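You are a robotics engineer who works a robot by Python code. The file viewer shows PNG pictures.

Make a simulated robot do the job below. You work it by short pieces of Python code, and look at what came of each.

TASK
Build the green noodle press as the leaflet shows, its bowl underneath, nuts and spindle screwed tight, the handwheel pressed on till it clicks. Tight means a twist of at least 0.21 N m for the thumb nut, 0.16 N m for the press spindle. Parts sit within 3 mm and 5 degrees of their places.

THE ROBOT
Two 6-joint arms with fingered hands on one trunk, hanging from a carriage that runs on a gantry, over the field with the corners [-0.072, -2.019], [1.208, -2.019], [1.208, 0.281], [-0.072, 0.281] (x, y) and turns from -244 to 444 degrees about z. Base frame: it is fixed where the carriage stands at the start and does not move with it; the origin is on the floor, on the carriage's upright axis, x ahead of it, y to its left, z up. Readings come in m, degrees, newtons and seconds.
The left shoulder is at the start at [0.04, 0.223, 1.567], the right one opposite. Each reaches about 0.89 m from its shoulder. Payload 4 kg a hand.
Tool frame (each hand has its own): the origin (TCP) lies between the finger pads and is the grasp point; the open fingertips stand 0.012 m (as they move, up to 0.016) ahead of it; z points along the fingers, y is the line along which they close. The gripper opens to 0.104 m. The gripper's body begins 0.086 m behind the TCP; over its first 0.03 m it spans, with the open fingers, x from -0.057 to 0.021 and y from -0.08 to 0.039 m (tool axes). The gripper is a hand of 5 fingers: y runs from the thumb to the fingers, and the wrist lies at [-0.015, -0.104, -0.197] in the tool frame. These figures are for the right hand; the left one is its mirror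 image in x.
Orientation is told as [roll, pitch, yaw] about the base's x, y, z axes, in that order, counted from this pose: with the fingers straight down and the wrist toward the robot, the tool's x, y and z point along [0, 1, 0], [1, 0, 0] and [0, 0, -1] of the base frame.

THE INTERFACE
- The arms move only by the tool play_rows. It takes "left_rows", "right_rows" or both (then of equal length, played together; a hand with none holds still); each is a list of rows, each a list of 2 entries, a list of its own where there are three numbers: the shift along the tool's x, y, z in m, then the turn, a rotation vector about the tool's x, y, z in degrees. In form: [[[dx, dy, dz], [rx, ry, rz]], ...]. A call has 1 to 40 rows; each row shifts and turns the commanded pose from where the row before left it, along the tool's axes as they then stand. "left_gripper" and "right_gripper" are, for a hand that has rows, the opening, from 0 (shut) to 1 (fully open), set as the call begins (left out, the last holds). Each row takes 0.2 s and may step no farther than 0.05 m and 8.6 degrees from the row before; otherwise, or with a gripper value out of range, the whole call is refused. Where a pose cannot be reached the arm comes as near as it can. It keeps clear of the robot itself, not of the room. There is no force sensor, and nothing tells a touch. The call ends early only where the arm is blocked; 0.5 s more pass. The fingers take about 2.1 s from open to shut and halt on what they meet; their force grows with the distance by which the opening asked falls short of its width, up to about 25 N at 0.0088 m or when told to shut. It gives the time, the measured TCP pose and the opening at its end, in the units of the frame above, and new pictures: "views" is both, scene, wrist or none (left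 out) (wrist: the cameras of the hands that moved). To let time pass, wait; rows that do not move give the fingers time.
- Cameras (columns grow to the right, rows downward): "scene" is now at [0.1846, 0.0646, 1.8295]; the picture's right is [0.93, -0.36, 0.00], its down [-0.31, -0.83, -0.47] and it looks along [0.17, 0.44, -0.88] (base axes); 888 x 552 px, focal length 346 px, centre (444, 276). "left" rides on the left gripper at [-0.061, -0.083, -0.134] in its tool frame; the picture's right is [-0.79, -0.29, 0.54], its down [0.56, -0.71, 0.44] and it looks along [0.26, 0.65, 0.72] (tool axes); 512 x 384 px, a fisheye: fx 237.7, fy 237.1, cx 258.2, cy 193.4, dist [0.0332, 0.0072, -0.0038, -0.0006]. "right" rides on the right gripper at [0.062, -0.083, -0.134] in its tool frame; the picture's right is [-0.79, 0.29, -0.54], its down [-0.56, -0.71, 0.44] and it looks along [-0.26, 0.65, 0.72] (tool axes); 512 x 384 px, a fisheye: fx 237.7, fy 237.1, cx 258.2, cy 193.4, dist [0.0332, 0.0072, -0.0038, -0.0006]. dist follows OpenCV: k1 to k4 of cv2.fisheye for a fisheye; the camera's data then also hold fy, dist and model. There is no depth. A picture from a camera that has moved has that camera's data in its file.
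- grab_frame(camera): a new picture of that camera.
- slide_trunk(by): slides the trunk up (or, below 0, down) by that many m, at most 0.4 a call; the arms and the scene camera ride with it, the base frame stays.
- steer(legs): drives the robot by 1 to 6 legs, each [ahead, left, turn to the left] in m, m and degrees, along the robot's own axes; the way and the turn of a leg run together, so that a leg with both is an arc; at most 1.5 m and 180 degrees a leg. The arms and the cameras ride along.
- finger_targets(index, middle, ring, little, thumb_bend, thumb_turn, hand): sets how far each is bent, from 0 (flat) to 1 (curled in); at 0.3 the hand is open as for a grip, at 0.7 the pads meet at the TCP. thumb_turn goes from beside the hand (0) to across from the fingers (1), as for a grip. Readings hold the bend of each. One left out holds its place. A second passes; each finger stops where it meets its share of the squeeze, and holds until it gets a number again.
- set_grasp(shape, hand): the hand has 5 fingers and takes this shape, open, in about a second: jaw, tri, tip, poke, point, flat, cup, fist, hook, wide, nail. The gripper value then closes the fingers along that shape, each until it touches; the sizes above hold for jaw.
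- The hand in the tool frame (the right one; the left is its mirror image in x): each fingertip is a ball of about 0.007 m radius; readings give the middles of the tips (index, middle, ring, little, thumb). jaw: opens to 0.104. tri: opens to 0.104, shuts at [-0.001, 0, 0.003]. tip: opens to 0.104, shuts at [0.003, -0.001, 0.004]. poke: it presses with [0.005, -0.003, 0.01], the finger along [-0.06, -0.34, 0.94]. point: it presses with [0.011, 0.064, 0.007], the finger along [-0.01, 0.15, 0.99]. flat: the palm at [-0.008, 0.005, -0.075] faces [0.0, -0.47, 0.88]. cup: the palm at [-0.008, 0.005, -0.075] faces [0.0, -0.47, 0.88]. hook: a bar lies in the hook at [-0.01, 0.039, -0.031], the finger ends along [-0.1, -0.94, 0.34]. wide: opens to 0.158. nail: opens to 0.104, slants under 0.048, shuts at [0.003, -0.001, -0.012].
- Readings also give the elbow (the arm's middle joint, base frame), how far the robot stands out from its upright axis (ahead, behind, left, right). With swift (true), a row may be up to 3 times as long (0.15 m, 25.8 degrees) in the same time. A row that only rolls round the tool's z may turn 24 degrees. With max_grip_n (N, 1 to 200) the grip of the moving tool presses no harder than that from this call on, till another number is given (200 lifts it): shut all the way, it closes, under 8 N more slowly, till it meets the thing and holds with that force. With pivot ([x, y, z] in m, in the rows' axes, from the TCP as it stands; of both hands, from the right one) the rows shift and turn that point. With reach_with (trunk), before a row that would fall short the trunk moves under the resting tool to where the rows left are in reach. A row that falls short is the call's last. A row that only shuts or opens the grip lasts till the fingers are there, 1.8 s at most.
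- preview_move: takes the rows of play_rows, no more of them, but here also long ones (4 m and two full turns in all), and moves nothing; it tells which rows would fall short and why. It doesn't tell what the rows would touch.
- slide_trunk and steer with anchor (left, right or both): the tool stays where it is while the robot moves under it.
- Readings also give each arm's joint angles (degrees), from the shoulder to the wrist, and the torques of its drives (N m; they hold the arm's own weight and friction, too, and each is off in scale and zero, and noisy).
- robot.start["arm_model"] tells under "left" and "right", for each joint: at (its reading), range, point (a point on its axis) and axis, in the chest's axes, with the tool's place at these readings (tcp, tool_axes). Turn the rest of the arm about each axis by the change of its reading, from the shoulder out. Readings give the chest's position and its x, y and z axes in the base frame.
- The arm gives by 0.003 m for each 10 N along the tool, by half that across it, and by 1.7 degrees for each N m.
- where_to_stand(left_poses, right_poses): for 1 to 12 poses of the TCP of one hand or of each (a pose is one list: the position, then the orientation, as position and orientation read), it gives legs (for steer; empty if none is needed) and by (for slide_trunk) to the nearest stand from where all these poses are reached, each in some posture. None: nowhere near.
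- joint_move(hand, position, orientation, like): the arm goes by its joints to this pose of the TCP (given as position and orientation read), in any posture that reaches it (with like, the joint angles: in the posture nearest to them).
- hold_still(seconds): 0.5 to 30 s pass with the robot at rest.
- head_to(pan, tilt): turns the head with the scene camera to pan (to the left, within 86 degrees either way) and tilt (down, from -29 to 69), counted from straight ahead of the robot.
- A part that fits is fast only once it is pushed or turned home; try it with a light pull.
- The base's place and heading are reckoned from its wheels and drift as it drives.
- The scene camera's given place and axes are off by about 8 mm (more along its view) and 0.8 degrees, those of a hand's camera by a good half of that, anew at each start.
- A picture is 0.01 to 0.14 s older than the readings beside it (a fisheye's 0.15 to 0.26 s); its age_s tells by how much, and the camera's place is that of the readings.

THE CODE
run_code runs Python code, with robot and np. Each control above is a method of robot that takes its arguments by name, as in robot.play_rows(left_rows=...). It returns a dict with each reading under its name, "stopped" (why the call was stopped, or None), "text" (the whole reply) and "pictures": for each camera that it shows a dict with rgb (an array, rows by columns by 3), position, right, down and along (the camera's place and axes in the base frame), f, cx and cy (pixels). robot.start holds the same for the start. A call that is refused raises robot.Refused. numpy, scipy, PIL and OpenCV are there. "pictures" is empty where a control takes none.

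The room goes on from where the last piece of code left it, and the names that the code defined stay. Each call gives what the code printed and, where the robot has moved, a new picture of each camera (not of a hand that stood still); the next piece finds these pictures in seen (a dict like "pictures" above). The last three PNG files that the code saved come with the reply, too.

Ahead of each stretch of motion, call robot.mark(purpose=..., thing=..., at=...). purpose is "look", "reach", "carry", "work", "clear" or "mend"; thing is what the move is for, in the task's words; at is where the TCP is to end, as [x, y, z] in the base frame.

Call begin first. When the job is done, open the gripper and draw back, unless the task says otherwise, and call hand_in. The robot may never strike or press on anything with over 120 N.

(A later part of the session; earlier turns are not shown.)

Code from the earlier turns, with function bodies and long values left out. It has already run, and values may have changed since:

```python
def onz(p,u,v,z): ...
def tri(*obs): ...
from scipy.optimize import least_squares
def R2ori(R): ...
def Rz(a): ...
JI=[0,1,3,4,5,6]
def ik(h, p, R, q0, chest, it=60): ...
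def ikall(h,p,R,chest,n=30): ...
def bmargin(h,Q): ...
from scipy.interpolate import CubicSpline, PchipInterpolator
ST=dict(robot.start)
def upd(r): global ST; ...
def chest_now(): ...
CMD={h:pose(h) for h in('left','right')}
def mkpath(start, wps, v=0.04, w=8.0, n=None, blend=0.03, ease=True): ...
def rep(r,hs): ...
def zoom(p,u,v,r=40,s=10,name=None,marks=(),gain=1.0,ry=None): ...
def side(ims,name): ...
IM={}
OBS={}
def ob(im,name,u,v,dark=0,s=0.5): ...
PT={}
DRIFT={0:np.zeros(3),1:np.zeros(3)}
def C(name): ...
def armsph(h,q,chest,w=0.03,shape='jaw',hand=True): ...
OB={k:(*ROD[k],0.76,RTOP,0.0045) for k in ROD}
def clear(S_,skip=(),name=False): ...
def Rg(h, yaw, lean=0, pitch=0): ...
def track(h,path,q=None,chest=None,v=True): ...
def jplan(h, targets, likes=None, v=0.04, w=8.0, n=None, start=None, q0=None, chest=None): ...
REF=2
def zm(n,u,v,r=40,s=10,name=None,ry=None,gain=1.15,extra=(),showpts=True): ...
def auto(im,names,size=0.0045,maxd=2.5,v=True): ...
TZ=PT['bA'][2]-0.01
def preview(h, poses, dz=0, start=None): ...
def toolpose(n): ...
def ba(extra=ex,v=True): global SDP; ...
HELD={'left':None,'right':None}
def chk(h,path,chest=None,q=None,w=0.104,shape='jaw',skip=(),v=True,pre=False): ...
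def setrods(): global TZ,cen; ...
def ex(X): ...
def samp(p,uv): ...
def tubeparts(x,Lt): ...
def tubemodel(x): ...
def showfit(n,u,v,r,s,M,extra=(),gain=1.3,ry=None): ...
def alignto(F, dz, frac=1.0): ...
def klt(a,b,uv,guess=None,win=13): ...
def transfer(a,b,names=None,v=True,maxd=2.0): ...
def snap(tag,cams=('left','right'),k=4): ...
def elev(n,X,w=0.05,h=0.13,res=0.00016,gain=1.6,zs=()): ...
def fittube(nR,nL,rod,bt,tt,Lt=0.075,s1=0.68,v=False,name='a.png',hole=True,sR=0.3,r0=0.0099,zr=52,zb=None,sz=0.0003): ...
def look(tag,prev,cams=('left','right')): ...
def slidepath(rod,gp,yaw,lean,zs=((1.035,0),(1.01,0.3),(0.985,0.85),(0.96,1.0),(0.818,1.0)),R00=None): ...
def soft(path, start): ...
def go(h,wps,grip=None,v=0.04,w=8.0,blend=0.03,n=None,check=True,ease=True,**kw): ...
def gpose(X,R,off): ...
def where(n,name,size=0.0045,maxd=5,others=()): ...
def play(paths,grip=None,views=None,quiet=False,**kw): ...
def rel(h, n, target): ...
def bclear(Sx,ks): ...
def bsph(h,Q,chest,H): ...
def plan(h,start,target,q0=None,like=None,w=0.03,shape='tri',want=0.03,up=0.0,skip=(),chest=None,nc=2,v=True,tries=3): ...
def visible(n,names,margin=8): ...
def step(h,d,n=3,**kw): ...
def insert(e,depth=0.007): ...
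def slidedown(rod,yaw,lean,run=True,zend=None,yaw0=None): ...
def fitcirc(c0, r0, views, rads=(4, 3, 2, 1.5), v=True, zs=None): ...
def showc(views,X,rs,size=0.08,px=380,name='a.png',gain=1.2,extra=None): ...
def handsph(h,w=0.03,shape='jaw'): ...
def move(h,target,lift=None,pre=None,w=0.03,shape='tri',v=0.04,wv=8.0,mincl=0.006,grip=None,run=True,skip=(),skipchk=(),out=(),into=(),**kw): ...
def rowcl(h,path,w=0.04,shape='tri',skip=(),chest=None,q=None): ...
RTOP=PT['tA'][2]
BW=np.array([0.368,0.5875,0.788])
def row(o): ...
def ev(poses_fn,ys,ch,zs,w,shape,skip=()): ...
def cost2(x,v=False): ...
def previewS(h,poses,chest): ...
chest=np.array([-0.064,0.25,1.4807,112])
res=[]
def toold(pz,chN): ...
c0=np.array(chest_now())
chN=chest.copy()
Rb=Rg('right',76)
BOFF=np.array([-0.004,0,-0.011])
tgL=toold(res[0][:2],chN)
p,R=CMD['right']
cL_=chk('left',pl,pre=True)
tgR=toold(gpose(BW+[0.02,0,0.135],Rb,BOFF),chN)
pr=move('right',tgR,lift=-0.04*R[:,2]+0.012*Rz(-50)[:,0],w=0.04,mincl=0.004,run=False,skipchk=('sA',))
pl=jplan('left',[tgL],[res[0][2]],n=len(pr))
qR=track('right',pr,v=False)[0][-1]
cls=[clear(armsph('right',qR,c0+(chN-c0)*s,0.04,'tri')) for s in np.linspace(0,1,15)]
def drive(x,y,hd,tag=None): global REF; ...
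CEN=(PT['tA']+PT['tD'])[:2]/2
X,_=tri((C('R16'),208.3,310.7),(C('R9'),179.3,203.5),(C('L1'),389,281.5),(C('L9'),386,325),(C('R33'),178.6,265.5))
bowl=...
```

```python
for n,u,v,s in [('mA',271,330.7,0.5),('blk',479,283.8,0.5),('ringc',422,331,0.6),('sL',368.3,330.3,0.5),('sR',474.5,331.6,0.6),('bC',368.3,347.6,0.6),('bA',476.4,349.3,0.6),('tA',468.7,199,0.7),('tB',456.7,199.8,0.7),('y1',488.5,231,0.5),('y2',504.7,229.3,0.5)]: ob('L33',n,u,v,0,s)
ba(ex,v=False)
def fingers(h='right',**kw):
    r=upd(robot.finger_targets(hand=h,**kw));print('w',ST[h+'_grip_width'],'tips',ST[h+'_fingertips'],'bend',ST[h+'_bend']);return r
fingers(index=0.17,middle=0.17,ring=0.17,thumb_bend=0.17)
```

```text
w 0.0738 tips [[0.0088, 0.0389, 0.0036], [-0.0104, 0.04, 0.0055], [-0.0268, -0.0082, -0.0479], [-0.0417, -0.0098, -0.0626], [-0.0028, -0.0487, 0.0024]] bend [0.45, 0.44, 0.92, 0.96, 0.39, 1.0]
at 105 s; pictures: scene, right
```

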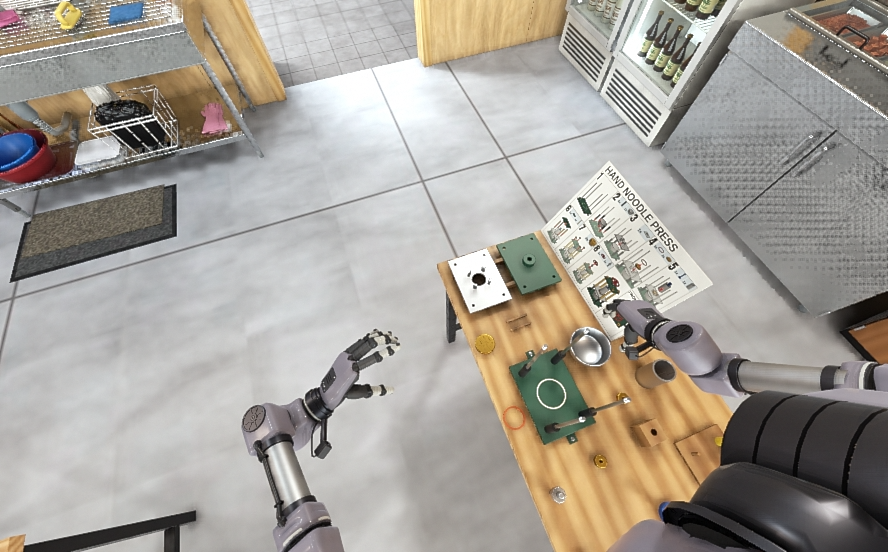

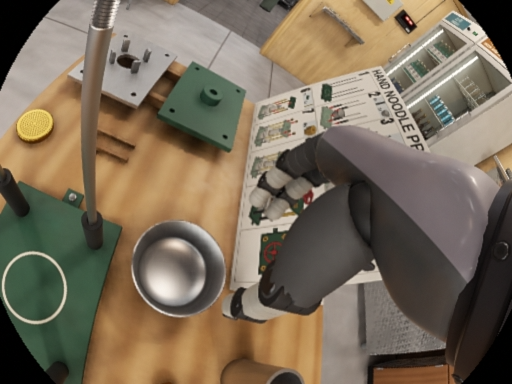

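```python
BW=np.array([0.3681,0.5889,0.7898]);OB['bowl']=(*BW[:2],TZ,0.79,0.056);BOFF=np.array([-0.006,0,-0.010])
g=gpose(BW+[0,0,0.04],Rb,BOFF)
path=soft(mkpath(CMD['right'],[g],v=0.02),CMD['right']);chk('right',path,w=0.13,shape='jaw',skip=('bowl',),pre=True);rowcl('right',path,0.13,'tri',('bowl',))
play({'right':path},max_grip_n=12);print(ST['right_fingertips'],ST['right_bend'])
```

```text
chk right n 8 err 0.0001 margin 5 step 6 clear 0.040 B row 7 end [-43.  32.   0.  75. -46. -13. 107.]  | every row is in reach
59:B 55:B 54:B 48:B 43:B 40:B 40:B 40:B
right [0.3639 0.5915 0.8224] [-0.2, 0.3, 76.0] err mm [1.6 1.1 2.6] deg 0.36 w 0.1243 q [-42.9, 32.1, 0.0, 75.8, -42.8, -13.7, 103.1]
[[0.0121, 0.0692, -0.0027], [-0.0104, 0.0806, -0.0011], [-0.0274, 0.0115, -0.0207], [-0.0417, -0.0098, -0.0626], [-0.0063, -0.0688, -0.0026]] [0.24, 0.17, 0.74, 0.96, 0.13, 1.0]
at 107 s; pictures: scene, right
```

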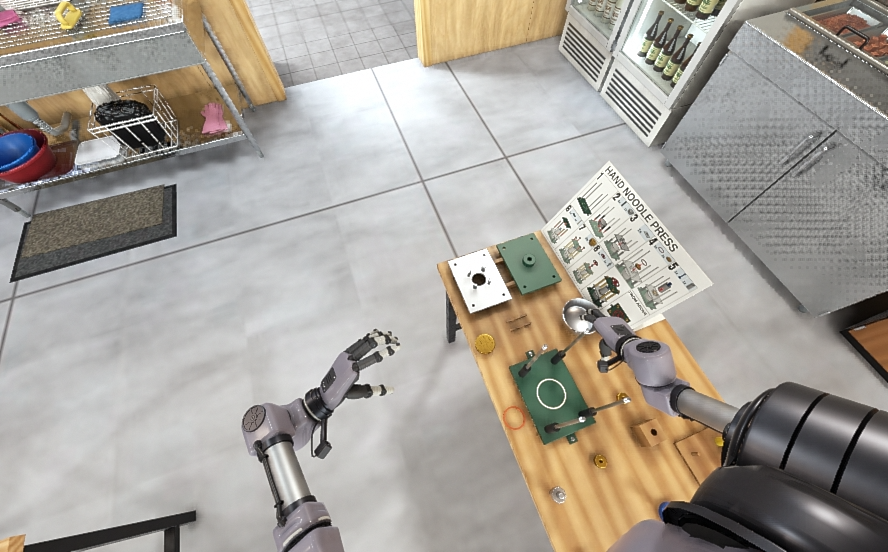

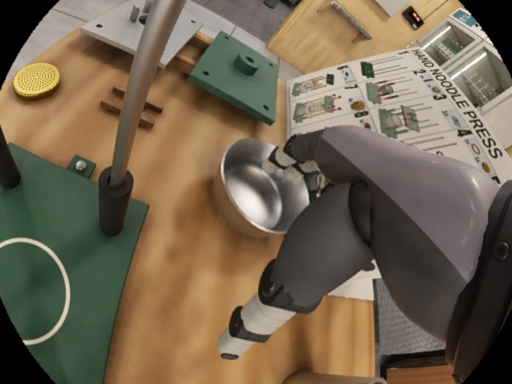

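```python
snap('34',('left','right','scene'))
r=robot.preview_move(right_rows=[[[0,0,0],[0,0,0]]]);print(r['text'])
side([zoom(IM['S34'],590,330,50,8),zoom(IM['L34'],370,280,60,6.6,gain=1.4)],'a.png')
zoom(IM['R34'],255,200,90,7,'b.png')
print(tri((C('S34'),581.5,314),(C('R34'),266,187)))
```

```text
every row is in reach
right fingertips at the last pose, as now bent (base frame): [[0.37, 0.661, 0.824], [0.394, 0.667, 0.822], [0.394, 0.595, 0.843], [0.403, 0.571, 0.884], [0.354, 0.522, 0.825]]
(array([0.401 , 0.6806, 0.7754]), [0.0012, 0.0012])
at 107 s; pictures: scene, a.png, b.png
```

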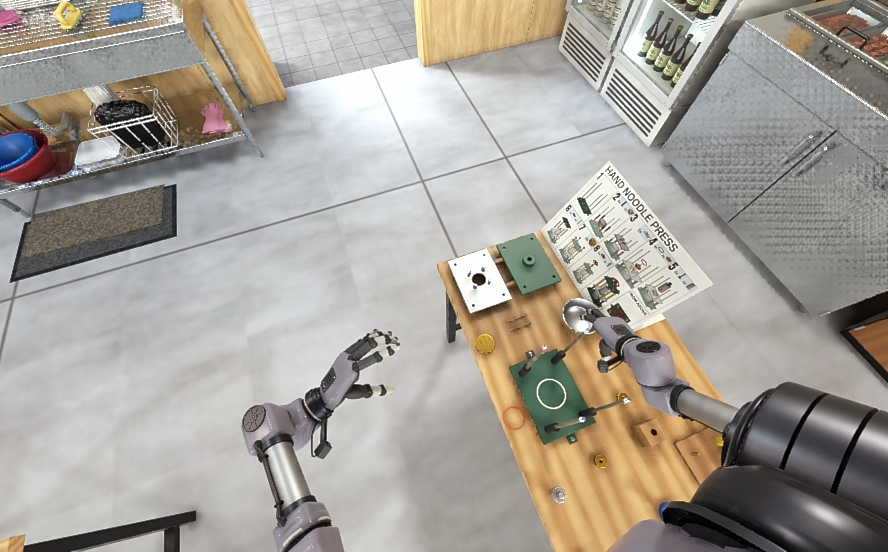

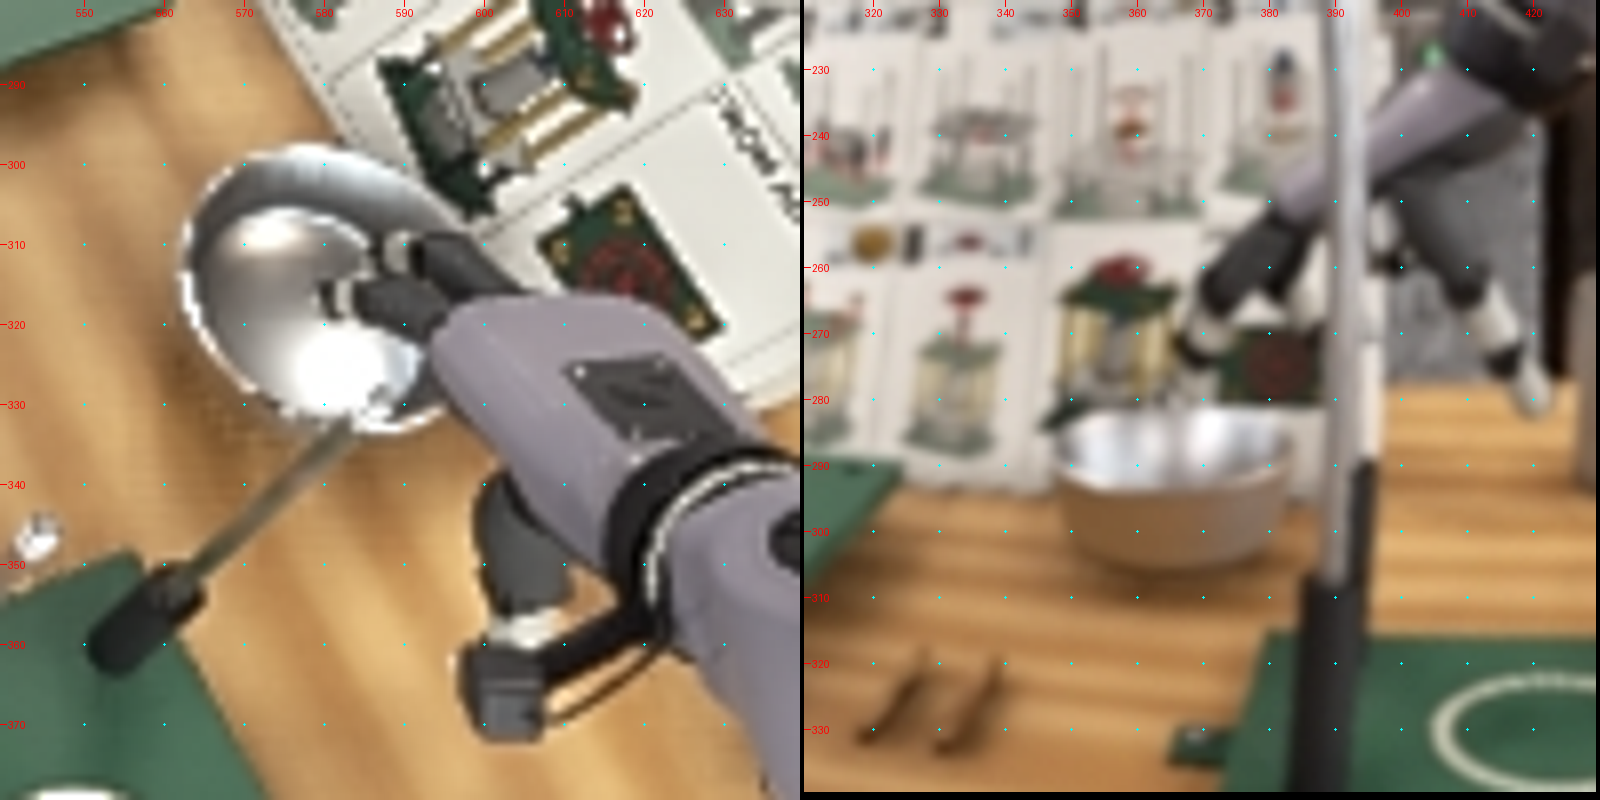

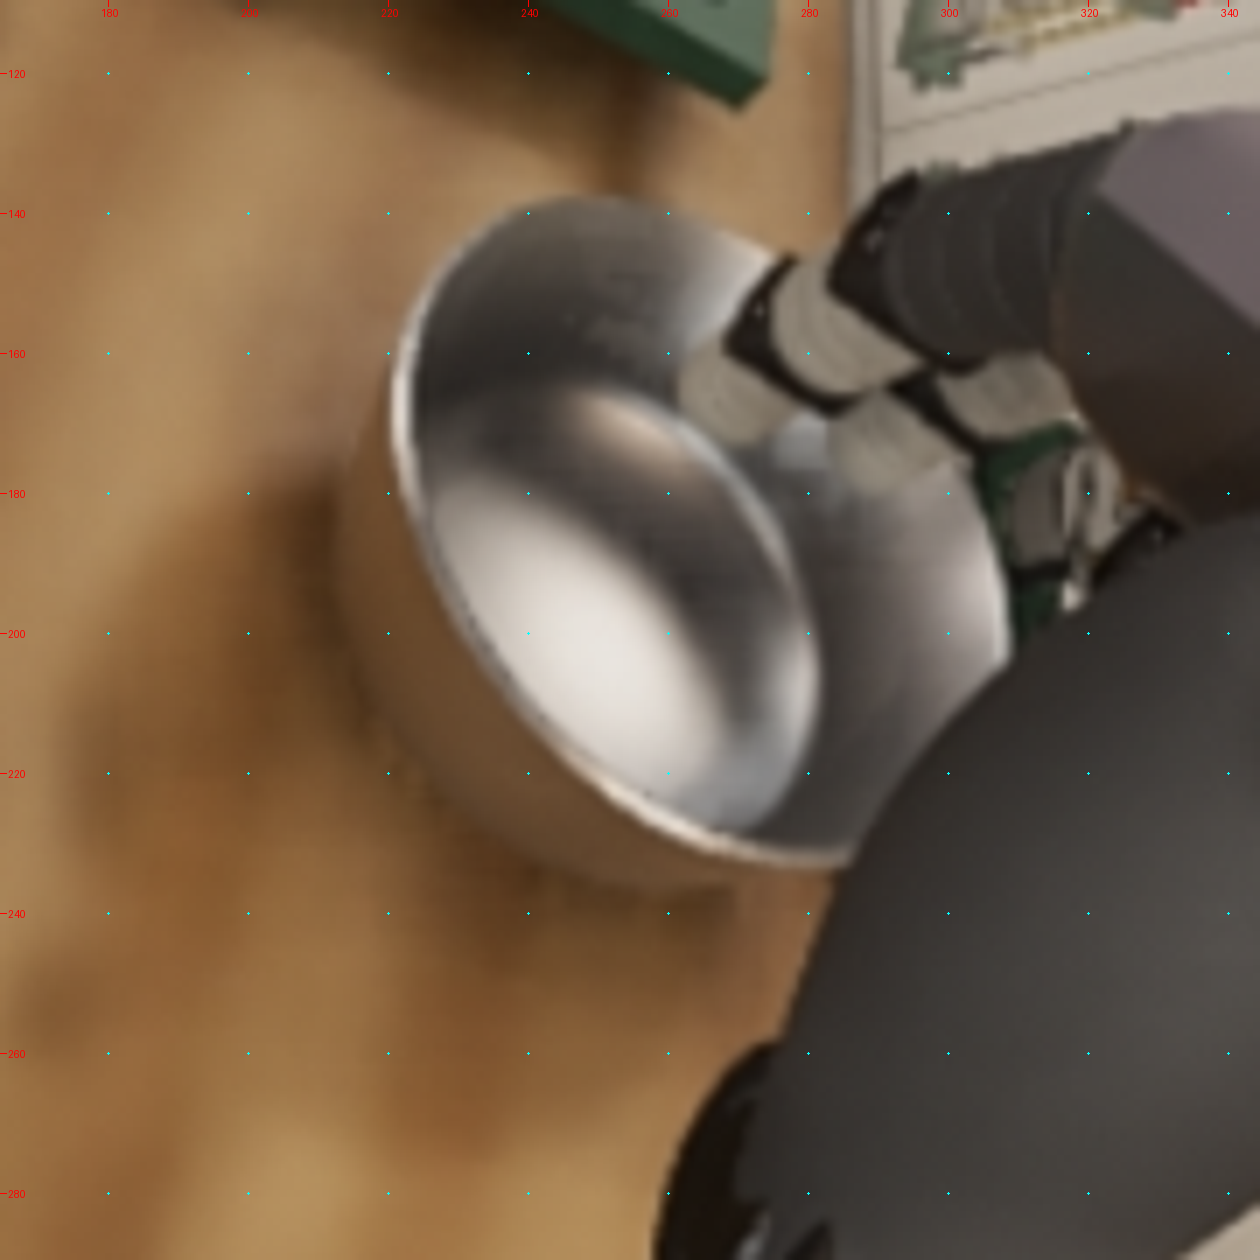

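```python
auto('R34',['boss','gA','gB','gC','gD']);ob('R34','sL',80,166);transfer('L33','L34',v=False);transfer('S33','S34',v=False);ba(ex,v=False)
X=onz(C('R34'),264.5,185.5,0.79);print(X)
bowl,M=fitcirc(X,0.0552,[('R34',-40,100),('R34',240,320),('S34',-90,150)],rads=(4,3,2,1.5),zs=0.0005)
showc(['R34','S34','L34'],bowl[:3]-[0,0,0.02],[bowl,np.r_[bowl[:2],TZ,0.038]],px=480)
BW=bowl[:3].copy();OB['bowl']=(*BW[:2],TZ,0.79,0.056)
print(onz(C('R33'),232,286,TZ),onz(C('R33'),255,101,TZ),onz(C('S34'),637,330,TZ))
ch=np.array(chest_now())
for zc in(1.48,1.44,1.4): print(zc,ev(lambda y:[gpose(BW+[0,0,z],Rg('right',y),BOFF) for z in(0.05,0)],range(0,181,10),ch,[zc]*2,0.13,'jaw',('bowl',)))
```

```text
R34 boss(-0.6,2.4) gA(0.5,-0.0) gB(0.8,-0.1) gC(0.2,-0.2) gD(0.6,-0.1)
 big R34 boss [ 0.7 -1.7]
[0.3878 0.6689 0.79  ]
fit mm [392.92 674.1  790.55  53.96] sd [0.38 0.39 0.44 0.27] rms 1.28
[0.4585 0.59   0.7414] [0.4474 1.0188 0.7414] [0.5454 0.5881 0.7414]
1.48 70:34/3 80:33/12 90:32/23 100:32/28 110:32/28 140:34/8
1.44 70:27/3 80:25/12 90:25/23 100:24/28 110:24/28 130:29/17
1.4 70:19/3 80:17/12 90:16/23 130:19/17 140:23/8
at 107 s; pictures: a.png
```

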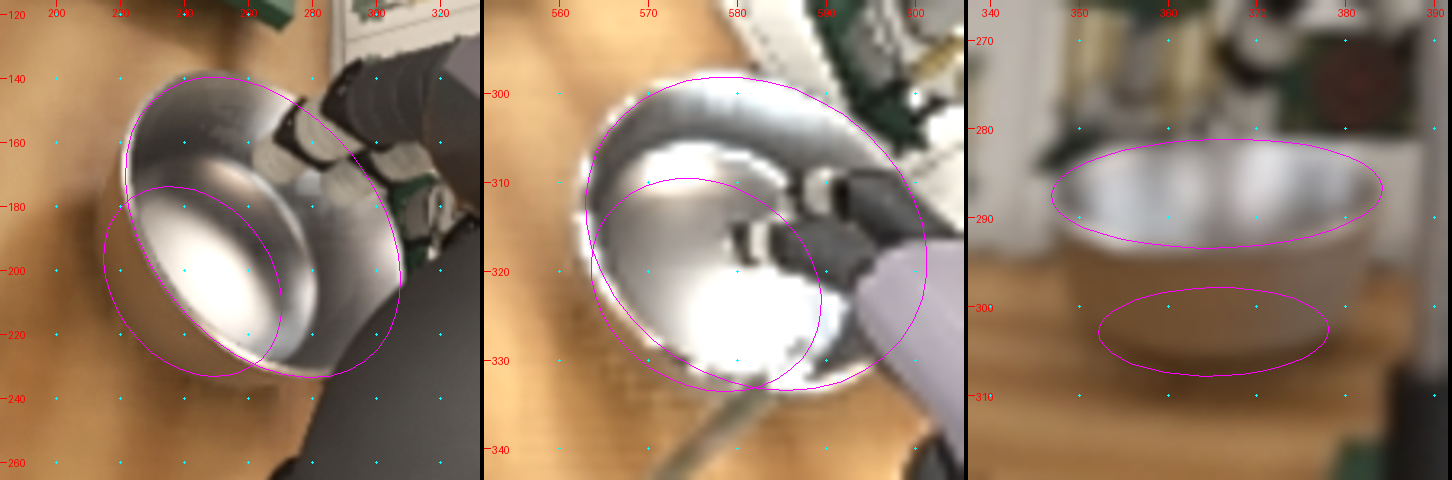

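```python
OBS.pop(('R34','boss'));BW=np.array([0.392,0.6735,0.790]);Rb=Rg('right',95)
g=gpose(BW+[0,0,0.06],Rb,BOFF)
robot.mark(purpose='mend',thing='bowl',at=g[0].tolist())
path=move('right',g,lift=[0,0,0.02],w=0.14,shape='jaw',run=False,v=0.03,wv=6);rowcl('right',path,0.14,'jaw');print(track('right',path,v=False)[0].round())
play({'right':path});print(ST['right_fingertips'],ST['right_bend'])
robot.mark(purpose='reach',thing='bowl',at=(BW-[0,0,0.011]).tolist())
fingers(index=0.19,middle=0.19,ring=0.19,thumb_bend=0.17)
snap('35',('right','scene'))
```

```text
WARNING postures on two sides of a singularity [-46.  34.   0.  81. -40. -16. 102.] [-34.  41.   0.  63. -49.   7. 101.]
chk right n 25 err 0.0001 margin 20 step 8 clear 0.029 D row 7 end [-34.  41.   0.  63. -49.   7. 101.]  | every row is in reach
30:bowl 40:bowl 40:D 36:D 33:D 30:D 29:D 28:D 29:D 30:D 31:D 33:D 34:D 33:leaflet 31:leaflet 30:leaflet 29:leaflet 29:D 29:D 30:D 32:D 35:D 38:D 40:D 40:D
[[-45.  33.   0.  79. -42. -15. 103.]
 [-45.  36.   0.  79. -41. -14. 101.]
 [-43.  38.   0.  76. -44. -13. 100.]
 [-43.  40.   0.  76. -45. -17. 100.]
 [-43.  40.   0.  77. -46. -23. 100.]
 [-43.  41.   0.  79. -46. -30. 100.]
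 [-44.  41.   0.  81. -45. -37. 101.]
 [-44.  41.   0.  83. -45. -44. 101.]
 [-44.  41.   0.  85. -45. -51. 102.]
 [-45.  41.   0.  87. -44. -59. 102.]
 [-45.  41.   0.  89. -44. -66. 103.]
 [-46.  41.   0.  91. -43. -73. 103.]
 [-44.  41.   0.  90. -44. -69. 104.]
 [-43.  41.   0.  87. -44. -62. 104.]
 [-42.  41.   0.  85. -45. -54. 103.]
 [-41.  41.   0.  82. -45. -47. 103.]
 [-40.  41.   0.  79. -46. -39. 103.]
 [-39.  41.   0.  77. -46. -32. 103.]
 [-38.  41.   0.  74. -47. -24. 102.]
 [-37.  41.   0.  72. -47. -17. 102.]
 [-36.  41.   0.  69. -48.  -9. 102.]
 [-35.  41.   0.  67. -48.  -2. 101.]
 [-34.  41.   0.  64. -49.   4. 101.]
 [-34.  41.   0.  63. -49.   7. 101.]
 [-34.  41.   0.  63. -49.   7. 101.]]
right [0.3891 0.6731 0.8424] [0.0, -0.1, 95.3] err mm [3.1 0.1 2.4] deg 0.32 w 0.1246 q [-34.0, 41.6, 0.0, 63.4, -48.0, 7.3, 99.9]
[[0.0121, 0.0692, -0.0027], [-0.0104, 0.0806, -0.0011], [-0.0329, 0.0765, -0.0066], [-0.0417, -0.0098, -0.0626], [-0.0063, -0.0688, -0.0026]] [0.24, 0.17, 0.18, 0.96, 0.19, 1.0]
w 0.1253 tips [[0.0119, 0.0699, -0.0032], [-0.0101, 0.0779, -0.0011], [-0.0331, 0.0743, -0.0068], [-0.0417, -0.0098, -0.0626], [-0.0063, -0.0688, -0.0026]] bend [0.23, 0.19, 0.19, 0.96, 0.19, 1.0]
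at 115 s; pictures: scene, right
```

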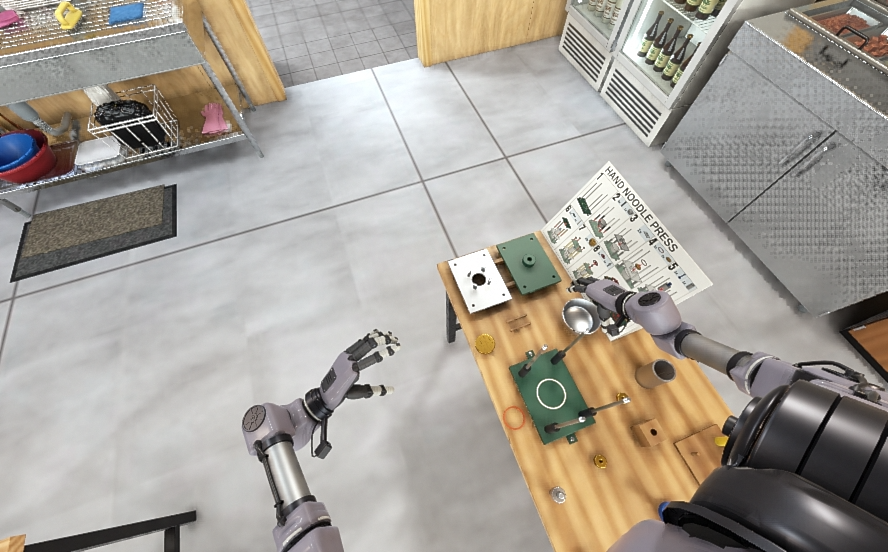

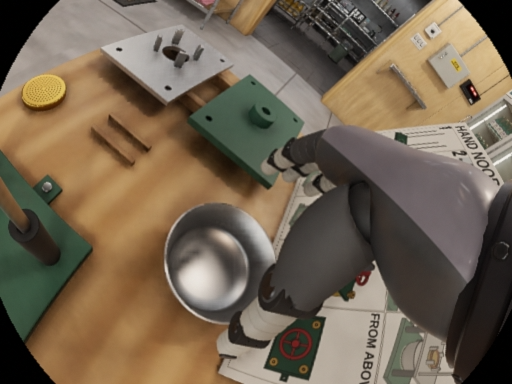

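```python
auto('R35',['boss','gA','gC','gD','mA','mB','mC']);ob('R35','sL',47.3,187.5);ba(ex,v=False)
bowl,M=fitcirc(BW,0.0552,[('R35',-90,90),('R35',90,170),('R34',-40,100)],rads=(3,2,1.5),zs=0.0003)
showc(['R35'],bowl[:3]-[0,0,0.02],[bowl],px=700)
p,R=toolpose('R35');print(R.T@(bowl[:3]-p))
```

```text
R35 boss(0.2,-0.5) gA(0.1,0.4) gC(-0.1,0.2) gD(-0.1,0.1) mA(0.1,0.2) mB(0.0,0.0) mC MISS
fit mm [392.61 674.12 790.46  54.38] sd [0.17 0.21 0.24 0.16] rms 0.99
[-0.0045 -0.0002  0.0517]
at 115 s; pictures: a.png
```

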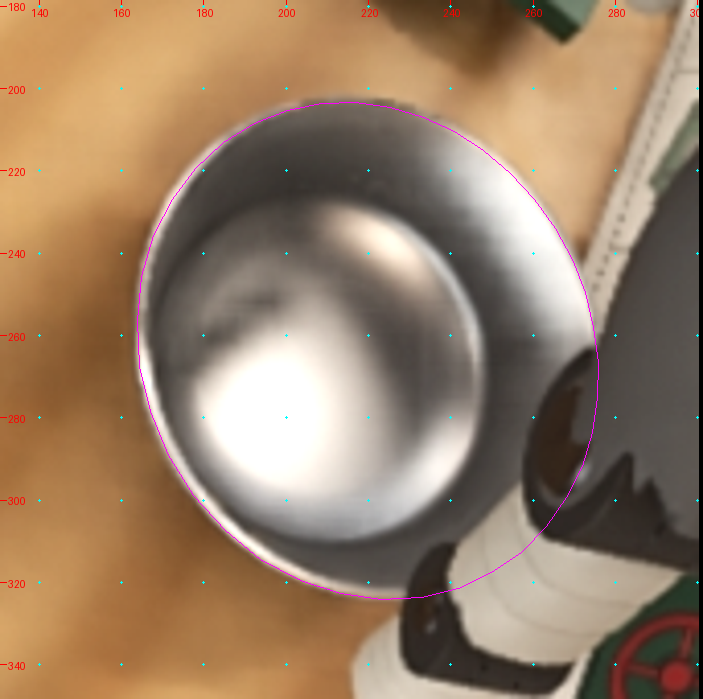

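```python
import inspect
def plan(h,start,target,q0=None,like=None,w=0.03,shape='tri',want=0.03,up=0.0,skip=(),chest=None,nc=2,v=True,tries=3):
    chest=np.array(chest_now() if chest is None else chest)
    qa,e=ik(h,*start,ST[h+'_joint angles'] if q0 is None else q0,chest,100);assert e<1e-3,'start'
    qb,e=ik(h,*target,qa if like is None else like,chest,150)
    if e>1e-3:
        c=ikall(h,*target,chest,20);assert c,'target';qb=min(c,key=lambda q:np.abs(q-qa).sum())
    H=handsph(h,w,shape)[::2]
    if HELD[h] is not None: H=np.vstack([H,HELD[h]])
    ks=[k for k in OB if k not in skip and (not k.startswith(('sign','bell')) or k in('bell0','bell1','sign0'))]
    N=32;s=np.linspace(0,1,N);kn=np.linspace(0,1,nc+2);Bm=CubicSpline(kn,np.eye(nc+2),bc_type='natural')(s)
    lin=qa+(qb-qa)*kn[:,None];a0=start[1].T@[0,0,1];a1=target[1].T@[0,0,1]
    Sx,_,_,dt=bsph(h,np.array([qa,qb]),chest,H);ce=bclear(Sx,ks);need=np.minimum(want,np.minimum(ce[0]+0.25*s,ce[1]+0.25*(1-s)));sg_=np.sign(dt[0]);dmin=min(0.7*np.abs(dt).min(),6e-4)
    cross=dt[0]*dt[1]<0
    if cross: print('crosses a singularity',qa.round(),qb.round())
    def QQ(x): K=lin.copy();K[1:-1][:,JI]+=x.reshape(nc,6);return Bm@K
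    def f(x):
        Q=QQ(x);Sx,p,R,dt=bsph(h,Q,chest,H);cl=bclear(Sx,ks)
        av=a0+(a1-a0)*s[:,None];tilt=np.einsum('nij,nj->ni',R,av)[:,:2]
        return np.r_[np.diff(p,axis=0).ravel()*14,np.diff(Q,axis=0)[:,JI].ravel()/40,np.maximum(0,need-cl)*200,np.maximum(0,5-bmargin(h,Q))/2,np.maximum(0,dmin-sg_*dt)/dmin*(0 if cross else 3),tilt.ravel()*(up+0.3),np.maximum(0,min(-8,qa[1],qb[1])-Q[:,1])/4]
    best=None;rs=np.random.RandomState(0)
    for t in range(tries):
        r=least_squares(f,rs.randn(nc*6)*(8 if t else 0),diff_step=None,max_nfev=25,x_scale=10)
        if best is None or r.cost<best.cost: best=r
        if (need-bclear(bsph(h,QQ(best.x),chest,H)[0],ks)).max()<0.004: break
    Q=QQ(best.x);Sx,p,R,dt=bsph(h,Q,chest,H)
    ex_=np.abs(np.diff(Q,axis=0)).sum(0)-np.abs(qb-qa)
    if ex_.max()>45: print('NOTE joint detour',ex_.round())
    return [(a,b) for a,b in zip(p[1:-1],R[1:-1])]+[(np.array(target[0],float),target[1])]
def descr(h,path,q=None,chest=None,k=1):
    Q,E=track(h,path,q=q,chest=chest,v=False)
    for (p,R),q_ in list(zip(path,Q))[::k]: print(p.round(3),R2ori(R).round(),q_[JI].round())
BOFF=np.array([-0.005,0.001,-0.011]);BW=bowl[:3].copy()
gB=rel('right','R35',gpose(BW,Rb,BOFF))
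a=np.radians(np.arange(0,360,20));BH=np.vstack([np.c_[BOFF[0]+0.053*np.cos(a),0.053*np.sin(a),BOFF[2]+0*a,0.004+0*a],np.c_[BOFF[0]+0.038*np.cos(a),0.038*np.sin(a),BOFF[2]+0.044+0*a,0.005+0*a]])
HELD['right']=BH;qg=track('right',mkpath(CMD['right'],[gB],v=0.01),v=False)[0][-1];print(qg.round())
st=(gB[0]+[-0.004,0,0.03],gB[1]);q1=ik('right',*st,qg,chest_now())[0]
top=gpose(np.r_[CEN,RTOP+0.048+0.022],Rg('right',3),BOFF)
wps=plan('right',st,top,q0=q1,like=[-33,-4,0,138,-42,-111,93],w=0.11,shape='jaw',up=3,skip=('bowl',),nc=3,want=0.025)
path=mkpath(gB,[st]+wps,0.04,8,blend=0.012);descr('right',path,qg);chk('right',path,q=qg,w=0.11,skip=('bowl',))
print(preview('right',[gB]+path).split('\n')[0])
```

```text
[-21.  32.   0.  46. -34.  13.  74.]
crosses a singularity [-28.  36.   0.  56. -42.   9.  87.] [ -33.   -4.    0.  140.  -42. -113.   92.]
NOTE joint detour [89. 42.  0.  0. 75. 11. 63.]
[0.384 0.671 0.793] [-0. -0. 95.] [-25.  34.  51. -38.  11.  81.]
[0.386 0.675 0.823] [-0. -1. 95.] [-30.  38.  60. -39.   8.  87.]
[0.388 0.683 0.86 ] [-0. -3. 97.] [-37.  43.  69. -31.   4.  84.]
[0.371 0.683 0.894] [ 1. -3. 98.] [-44.  48.  80. -25.  -1.  84.]
[0.34  0.675 0.915] [ 2. -1. 95.] [-49.  50.  93. -12. -12.  76.]
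[0.318 0.673 0.924] [ 1. -0. 88.] [-48.  47. 100.  -9. -25.  75.]
[0.31  0.678 0.927] [ 0. -1. 80.] [-45.  43. 103. -11. -35.  76.]
[0.303 0.684 0.929] [-1. -2. 73.] [-41.  38. 104. -13. -43.  78.]
[0.296 0.69  0.932] [-1. -3. 65.] [-37.  33. 105. -16. -51.  79.]
[0.285 0.696 0.936] [-1. -4. 58.] [-32.  28. 105. -19. -59.  81.]
[0.271 0.7   0.941] [-1. -5. 50.] [-28.  23. 106. -22. -67.  82.]
[0.252 0.703 0.948] [-1. -5. 42.] [-23.  18. 106. -26. -74.  84.]
[0.228 0.704 0.959] [-0. -5. 34.] [-19.  12. 106. -30. -82.  85.]
[0.198 0.704 0.974] [ 0. -3. 27.] [-13.   6. 106. -35. -90.  86.]
[0.165 0.701 0.994] [-0. -2. 20.] [ -9.   0. 107. -39. -97.  86.]
[0.137 0.695 1.02 ] [-0.  0. 16.] [  -5.   -4.  109.  -42. -104.   85.]
[0.134 0.681 1.053] [-1.  1. 19.] [  -6.   -6.  117.  -44. -107.   77.]
[0.157 0.666 1.069] [-0. -0. 27.] [ -11.   -3.  124.  -42. -104.   70.]
[0.183 0.642 1.081] [-0. -2. 32.] [ -19.   -0.  132.  -40. -102.   67.]
[0.198 0.606 1.084] [ 0. -2. 28.] [ -25.    0.  136.  -39. -103.   72.]
[0.206 0.577 1.081] [ 0. -1. 20.] [ -28.   -1.  138.  -40. -106.   78.]
[0.211 0.552 1.079] [ 0.  0. 12.] [ -30.   -2.  139.  -41. -109.   85.]
[0.215 0.532 1.078] [0. 0. 6.] [ -32.   -3.  140.  -42. -112.   90.]
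[0.217 0.523 1.078] [0. 0. 3.] [ -33.   -4.  140.  -42. -113.   92.]
chk right n 24 err 0.0001 margin 2 step 13 clear 0.022 D row 8 end [ -33.   -4.    0.  140.  -42. -113.   92.] held 0.019 leaflet row 0
right hand would fall short: row 6, 7, 8, 9, 10, 11, 12, 13, 14, 15, 16, 17, 18, 19, 20, 21, 22, 23, 24 (row 6: the arm can't take that pose from this posture; short by 0.008 m and 1.0 degrees; another posture of the arm reaches the last pose; with reach_with the robot looks for a place from which the rows are in reach)
at 115 s; pictures: scene
```

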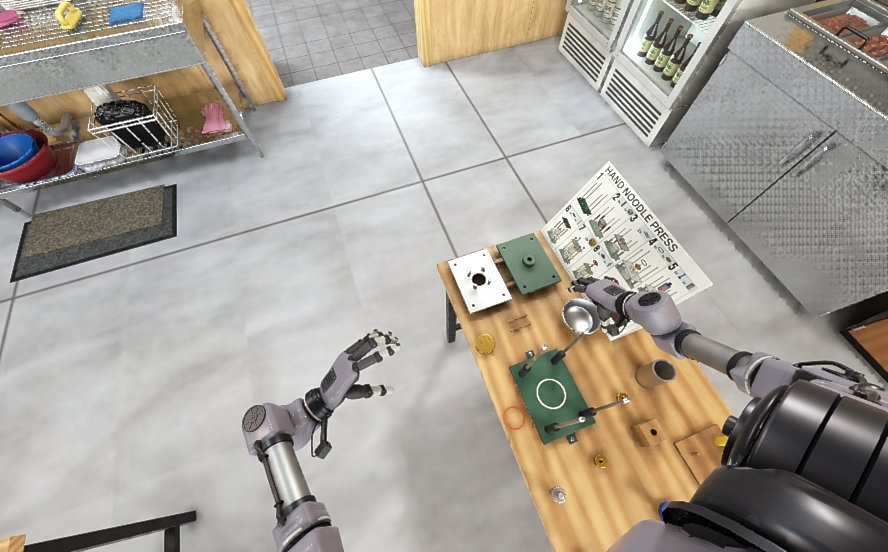

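```python
for tgt,yw in(([0.385,0.66,0.875],70),([0.39,0.65,0.875],68),([0.395,0.64,0.875],66)):
    mid=(np.array(tgt),Rg('right',yw))
    wps=jplan('right',[mid],[[-40,36,0,75,-45,-18,100]],start=st,q0=q1,v=0.01,w=2)
    path1=mkpath(gB,[st]+wps,0.025,5,blend=0.01);descr('right',path1,qg,k=2);c=chk('right',path1,q=qg,w=0.11,skip=('bowl',));print(preview('right',[gB]+path1).split('\n')[0])
chH=np.array(chest_now());chH[2]+=0.13
mid=(np.array([0.39,0.65,0.875]),Rg('right',68));midH=(mid[0]+[0,0,0.13],mid[1]);qm=ik('right',*midH,[-40,36,0,75,-45,-18,100],chH)[0]
wps=plan('right',midH,top,q0=qm,like=[-33,-4,0,120,-42,-90,103],w=0.11,shape='jaw',up=3,skip=('bowl',),nc=2,want=0.025,chest=chH)
path2=mkpath(midH,wps,0.04,8,blend=0.012);descr('right',path2,qm,chH);chk('right',path2,q=qm,w=0.11,skip=('bowl',),chest=chH)
```

```text
[0.384 0.671 0.787] [-0. -0. 95.] [-23.  33.  49. -37.  12.  78.]
[0.387 0.679 0.824] [-1. -2. 90.] [-31.  37.  62. -37.   2.  88.]
[0.392 0.681 0.852] [-1. -3. 80.] [-36.  39.  74. -26. -11.  87.]
[0.387 0.665 0.872] [-0. -1. 72.] [-41.  40.  84. -17. -24.  87.]
chk right n 8 err 0.0001 margin 24 step 11 clear 0.004 D row 7 end [-42.  41.   0.  87. -15. -27.  87.] held 0.018 leaflet row 0
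right hand would fall short: row 6, 7, 8, 9 (row 6: the arm can't take that pose from this posture; short by 0.011 m and 4.0 degrees; another posture of the arm reaches the last pose; with reach_with the robot looks for a place from which the rows are in reach)
[0.384 0.671 0.786] [-0. -0. 95.] [-23.  33.  49. -37.  12.  78.]
[0.387 0.676 0.82 ] [-1. -2. 91.] [-30.  37.  61. -38.   4.  88.]
[0.394 0.676 0.845] [-1. -3. 82.] [-35.  38.  71. -30.  -8.  89.]
[0.393 0.663 0.865] [-0. -2. 73.] [-41.  40.  81. -22. -20.  91.]
[0.39  0.65  0.875] [ 0.  0. 68.] [-44.  41.  87. -17. -27.  92.]
chk right n 9 err 0.0001 margin 22 step 7 clear 0.007 D row 8 end [-44.  41.   0.  87. -17. -27.  92.] held 0.018 leaflet row 0
right hand would fall short: row 6, 7, 8, 9, 10 (row 6: the arm can't take that pose from this posture; short by 0.005 m and 2.0 degrees; another posture of the arm reaches the last pose; with reach_with the robot looks for a place from which the rows are in reach)
[0.384 0.671 0.787] [-0. -0. 95.] [-23.  33.  49. -37.  12.  78.]
[0.388 0.674 0.82 ] [-0. -2. 90.] [-31.  37.  61. -38.   3.  89.]
[0.396 0.67  0.844] [-0. -3. 81.] [-36.  38.  71. -31.  -9.  91.]
[0.397 0.655 0.865] [-0. -2. 71.] [-42.  40.  81. -23. -21.  94.]
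[0.395 0.64  0.875] [ 0.  0. 66.] [-45.  41.  87. -19. -28.  96.]
chk right n 9 err 0.0001 margin 21 step 8 clear 0.011 D row 8 end [-45.  41.   0.  87. -19. -28.  96.] held 0.018 leaflet row 0
right hand would fall short: row 6, 7, 8, 9, 10 (row 6: the arm can't take that pose from this posture; short by 0.006 m and 2.0 degrees; another posture of the arm reaches the last pose; with reach_with the robot looks for a place from which the rows are in reach)
[0.386 0.647 1.007] [ 0.  0. 65.] [-44.  40.  89. -17. -30.  93.]
[0.378 0.641 1.012] [ 0. -0. 59.] [-44.  39.  92. -17. -37.  96.]
[0.368 0.634 1.023] [ 0. -0. 52.] [-44.  37.  97. -16. -46. 100.]
[0.356 0.629 1.038] [ 0. -0. 45.] [-44.  36. 103. -15. -56. 103.]
[0.343 0.622 1.056] [-0. -0. 37.] [-44.  35. 108. -14. -66. 105.]
[0.327 0.61  1.073] [-0. -0. 30.] [-43.  32. 113. -14. -76. 107.]
[0.308 0.592 1.083] [-0. -0. 23.] [-41.  26. 117. -16. -84. 109.]
[0.283 0.568 1.083] [ 0. -0. 15.] [-40.  17. 118. -22. -89. 109.]
[0.254 0.546 1.08 ] [ 1. -0.  9.] [-38.   8. 118. -29. -92. 109.]
[0.23  0.53  1.078] [ 0. -0.  5.] [-36.   0. 118. -35. -93. 109.]
[0.217 0.523 1.078] [0. 0. 3.] [-36.  -3. 117. -38. -94. 109.]
chk right n 11 err 0.0000 margin 20 step 10 clear 0.034 D row 4 end [-36.  -3.   0. 117. -38. -94. 109.] held 0.025 D row 5
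at 115 s; pictures: scene
```

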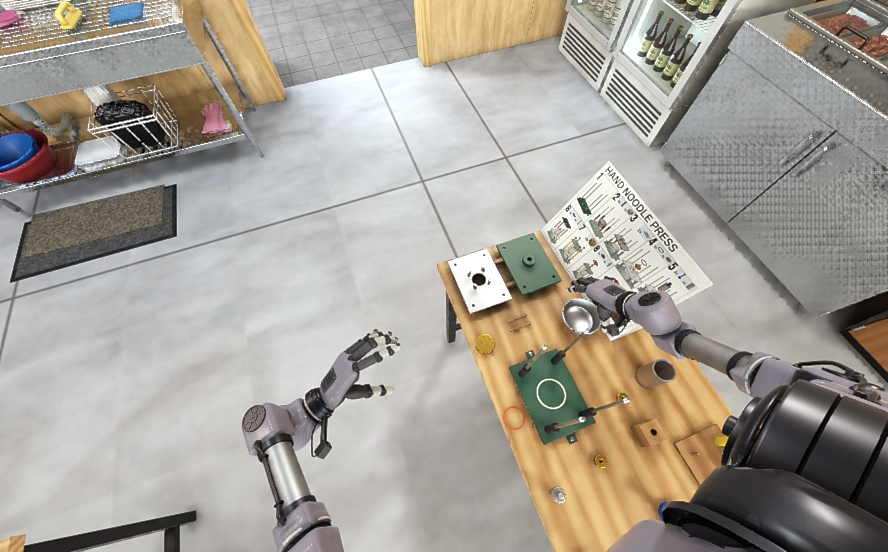

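```python
path=soft(mkpath(CMD['right'],[(gB[0]+[0,0,0.03],gB[1]),gB],v=0.015,blend=0.01),CMD['right']);HELD['right']=None
c=chk('right',path,w=0.13,skip=('bowl',),pre=True);assert c['ok'] and c['cl']>0.01
play({'right':path},max_grip_n=10);snap('36',('right',))
p,R=toolpose('R36');print(R.T@(BW-p));showc(['R36'],BW-[0,0,0.02],[bowl],px=700)
```

```text
chk right n 7 err 0.0001 margin 33 step 7 clear 0.025 table row 6 end [-21.  32.   0.  46. -34.  13.  74.]  | every row is in reach
right [0.3898 0.6715 0.779 ] [-0.2, 0.0, 95.0] err mm [4.2 0.2 1.7] deg 0.62 w 0.1233 q [-20.8, 32.3, 0.0, 45.0, -36.5, 13.5, 76.1]
[-0.003   0.0023 -0.0112]
at 117 s; pictures: scene, right, a.png
```

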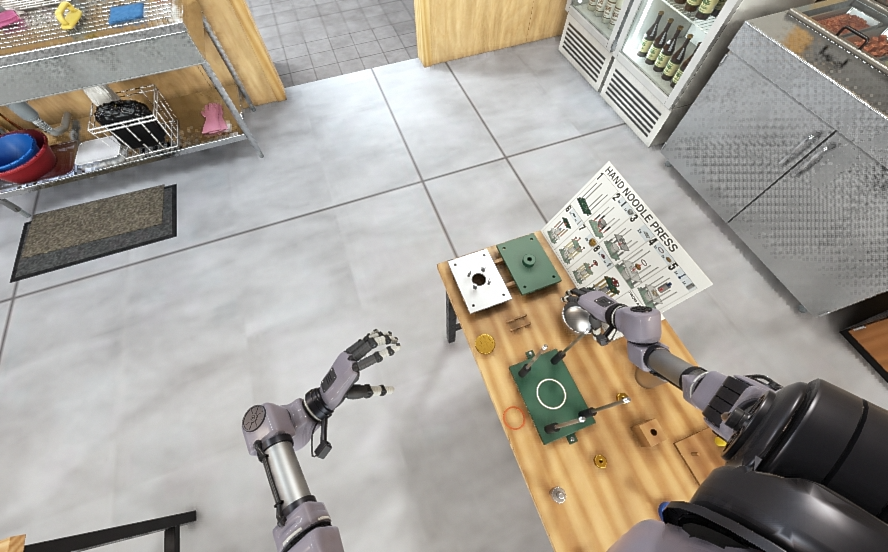

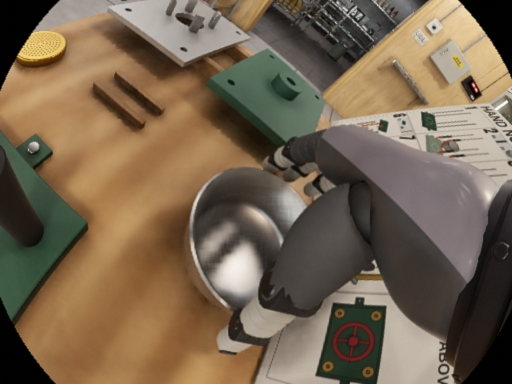

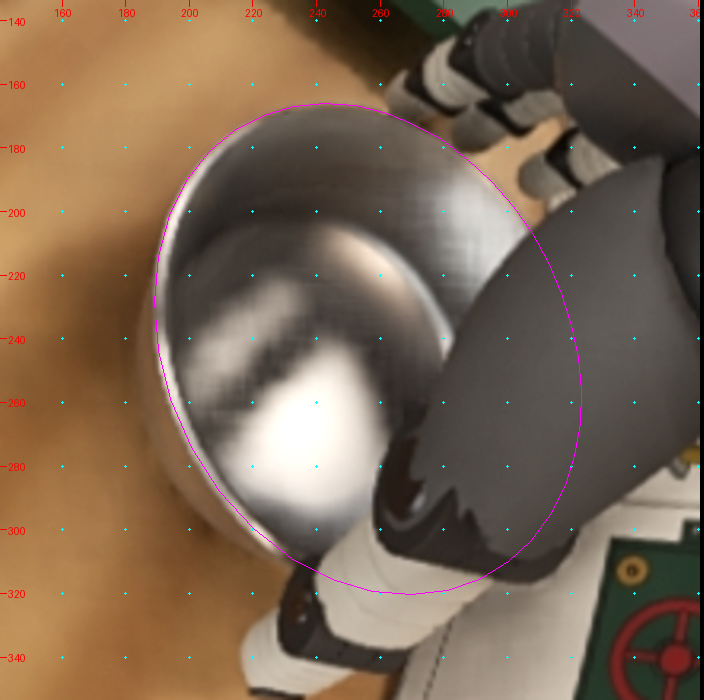

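```python
fingers(index=0.5,middle=0.5,ring=0.5,thumb_bend=0.5)
r=play({'right':[CMD['right']]*4});print(ST['right_fingertips'],ST['right_bend'])
snap('37',('right','left'));showc(['R37'],BW-[0,0,0.02],[bowl],px=700)
```

```text
w 0.1056 tips [[0.0116, 0.0673, -0.0009], [-0.0101, 0.0636, 0.005], [-0.0314, 0.0559, 0.0012], [-0.0417, -0.0098, -0.0626], [-0.0025, -0.0531, 0.0021]] bend [0.25, 0.28, 0.32, 0.96, 0.38, 0.99]
right [0.3899 0.6715 0.7791] [-0.2, 0.1, 95.0] err mm [4.3 0.2 1.8] deg 0.70 w 0.1048 q [-20.8, 32.4, 0.0, 45.0, -36.9, 13.5, 76.5]
[[0.0124, 0.0655, -0.0004], [-0.0098, 0.063, 0.0044], [-0.0314, 0.0559, 0.0012], [-0.0417, -0.0098, -0.0626], [-0.0025, -0.0531, 0.0021]] [0.26, 0.28, 0.32, 0.96, 0.38, 0.99]
at 119 s; pictures: scene, right, a.png
```

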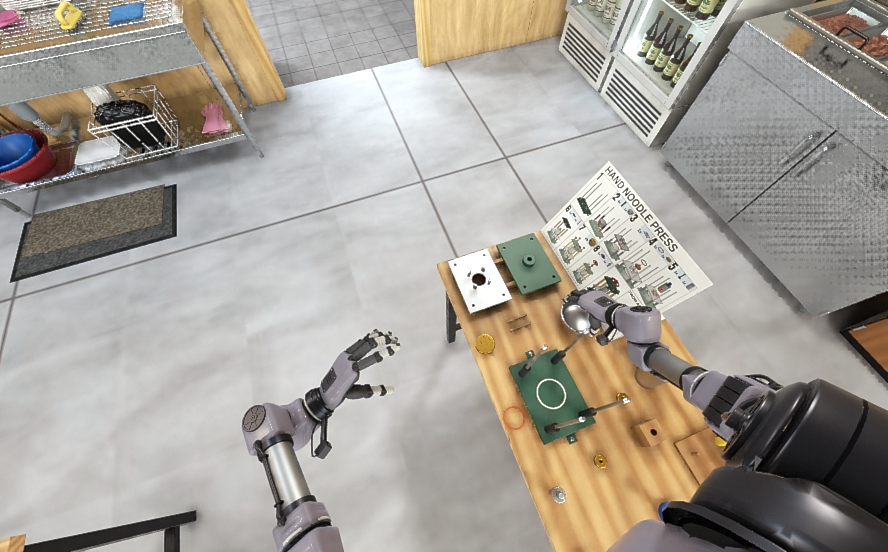

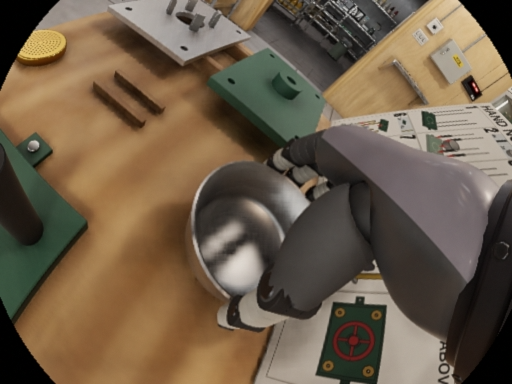

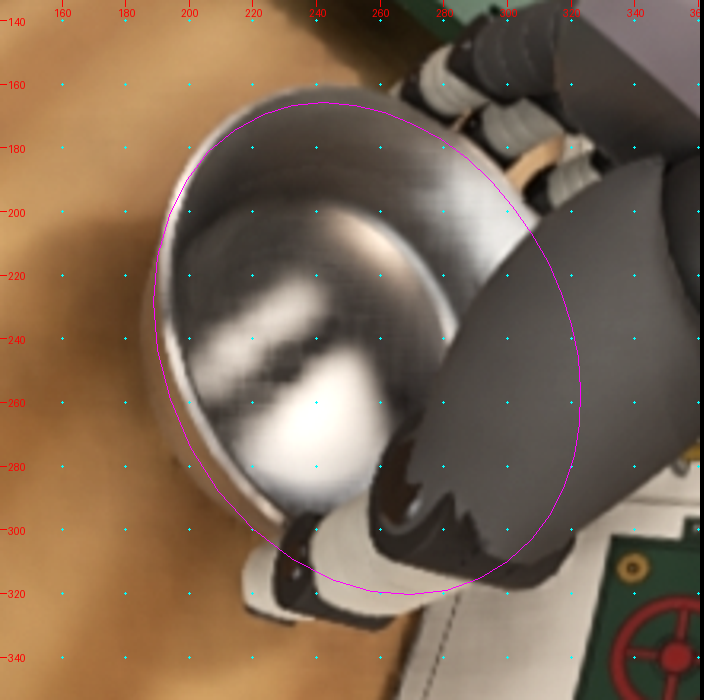

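```python
robot.mark(purpose='carry',thing='bowl',at=[*CEN,0.79])
go('right',[(CMD['right'][0]+[-0.003,0,0.02],CMD['right'][1])],v=0.008)
snap('38',('right','left'));print(ST['right_fingertips'])
side([zoom(IM['R37'],245,235,80,4.5),zoom(IM['R38'],245,235,80,4.5)],'a.png')
side([zoom(IM[n],370,285,35,10,gain=1.4) for n in('L37','L38')],'b.png')
```

```text
right [0.3855 0.6708 0.7987] [-0.3, 0.1, 94.7] err mm [ 2.9 -0.5  1.4] deg 0.64 w 0.1048 q [-25.8, 34.9, 0.0, 52.8, -42.0, 10.4, 85.5]
[[0.0124, 0.0655, -0.0004], [-0.0098, 0.063, 0.0044], [-0.0314, 0.0559, 0.0012], [-0.0417, -0.0098, -0.0626], [-0.0025, -0.0531, 0.0021]]
at 120 s; pictures: scene, right, a.png, b.png
```

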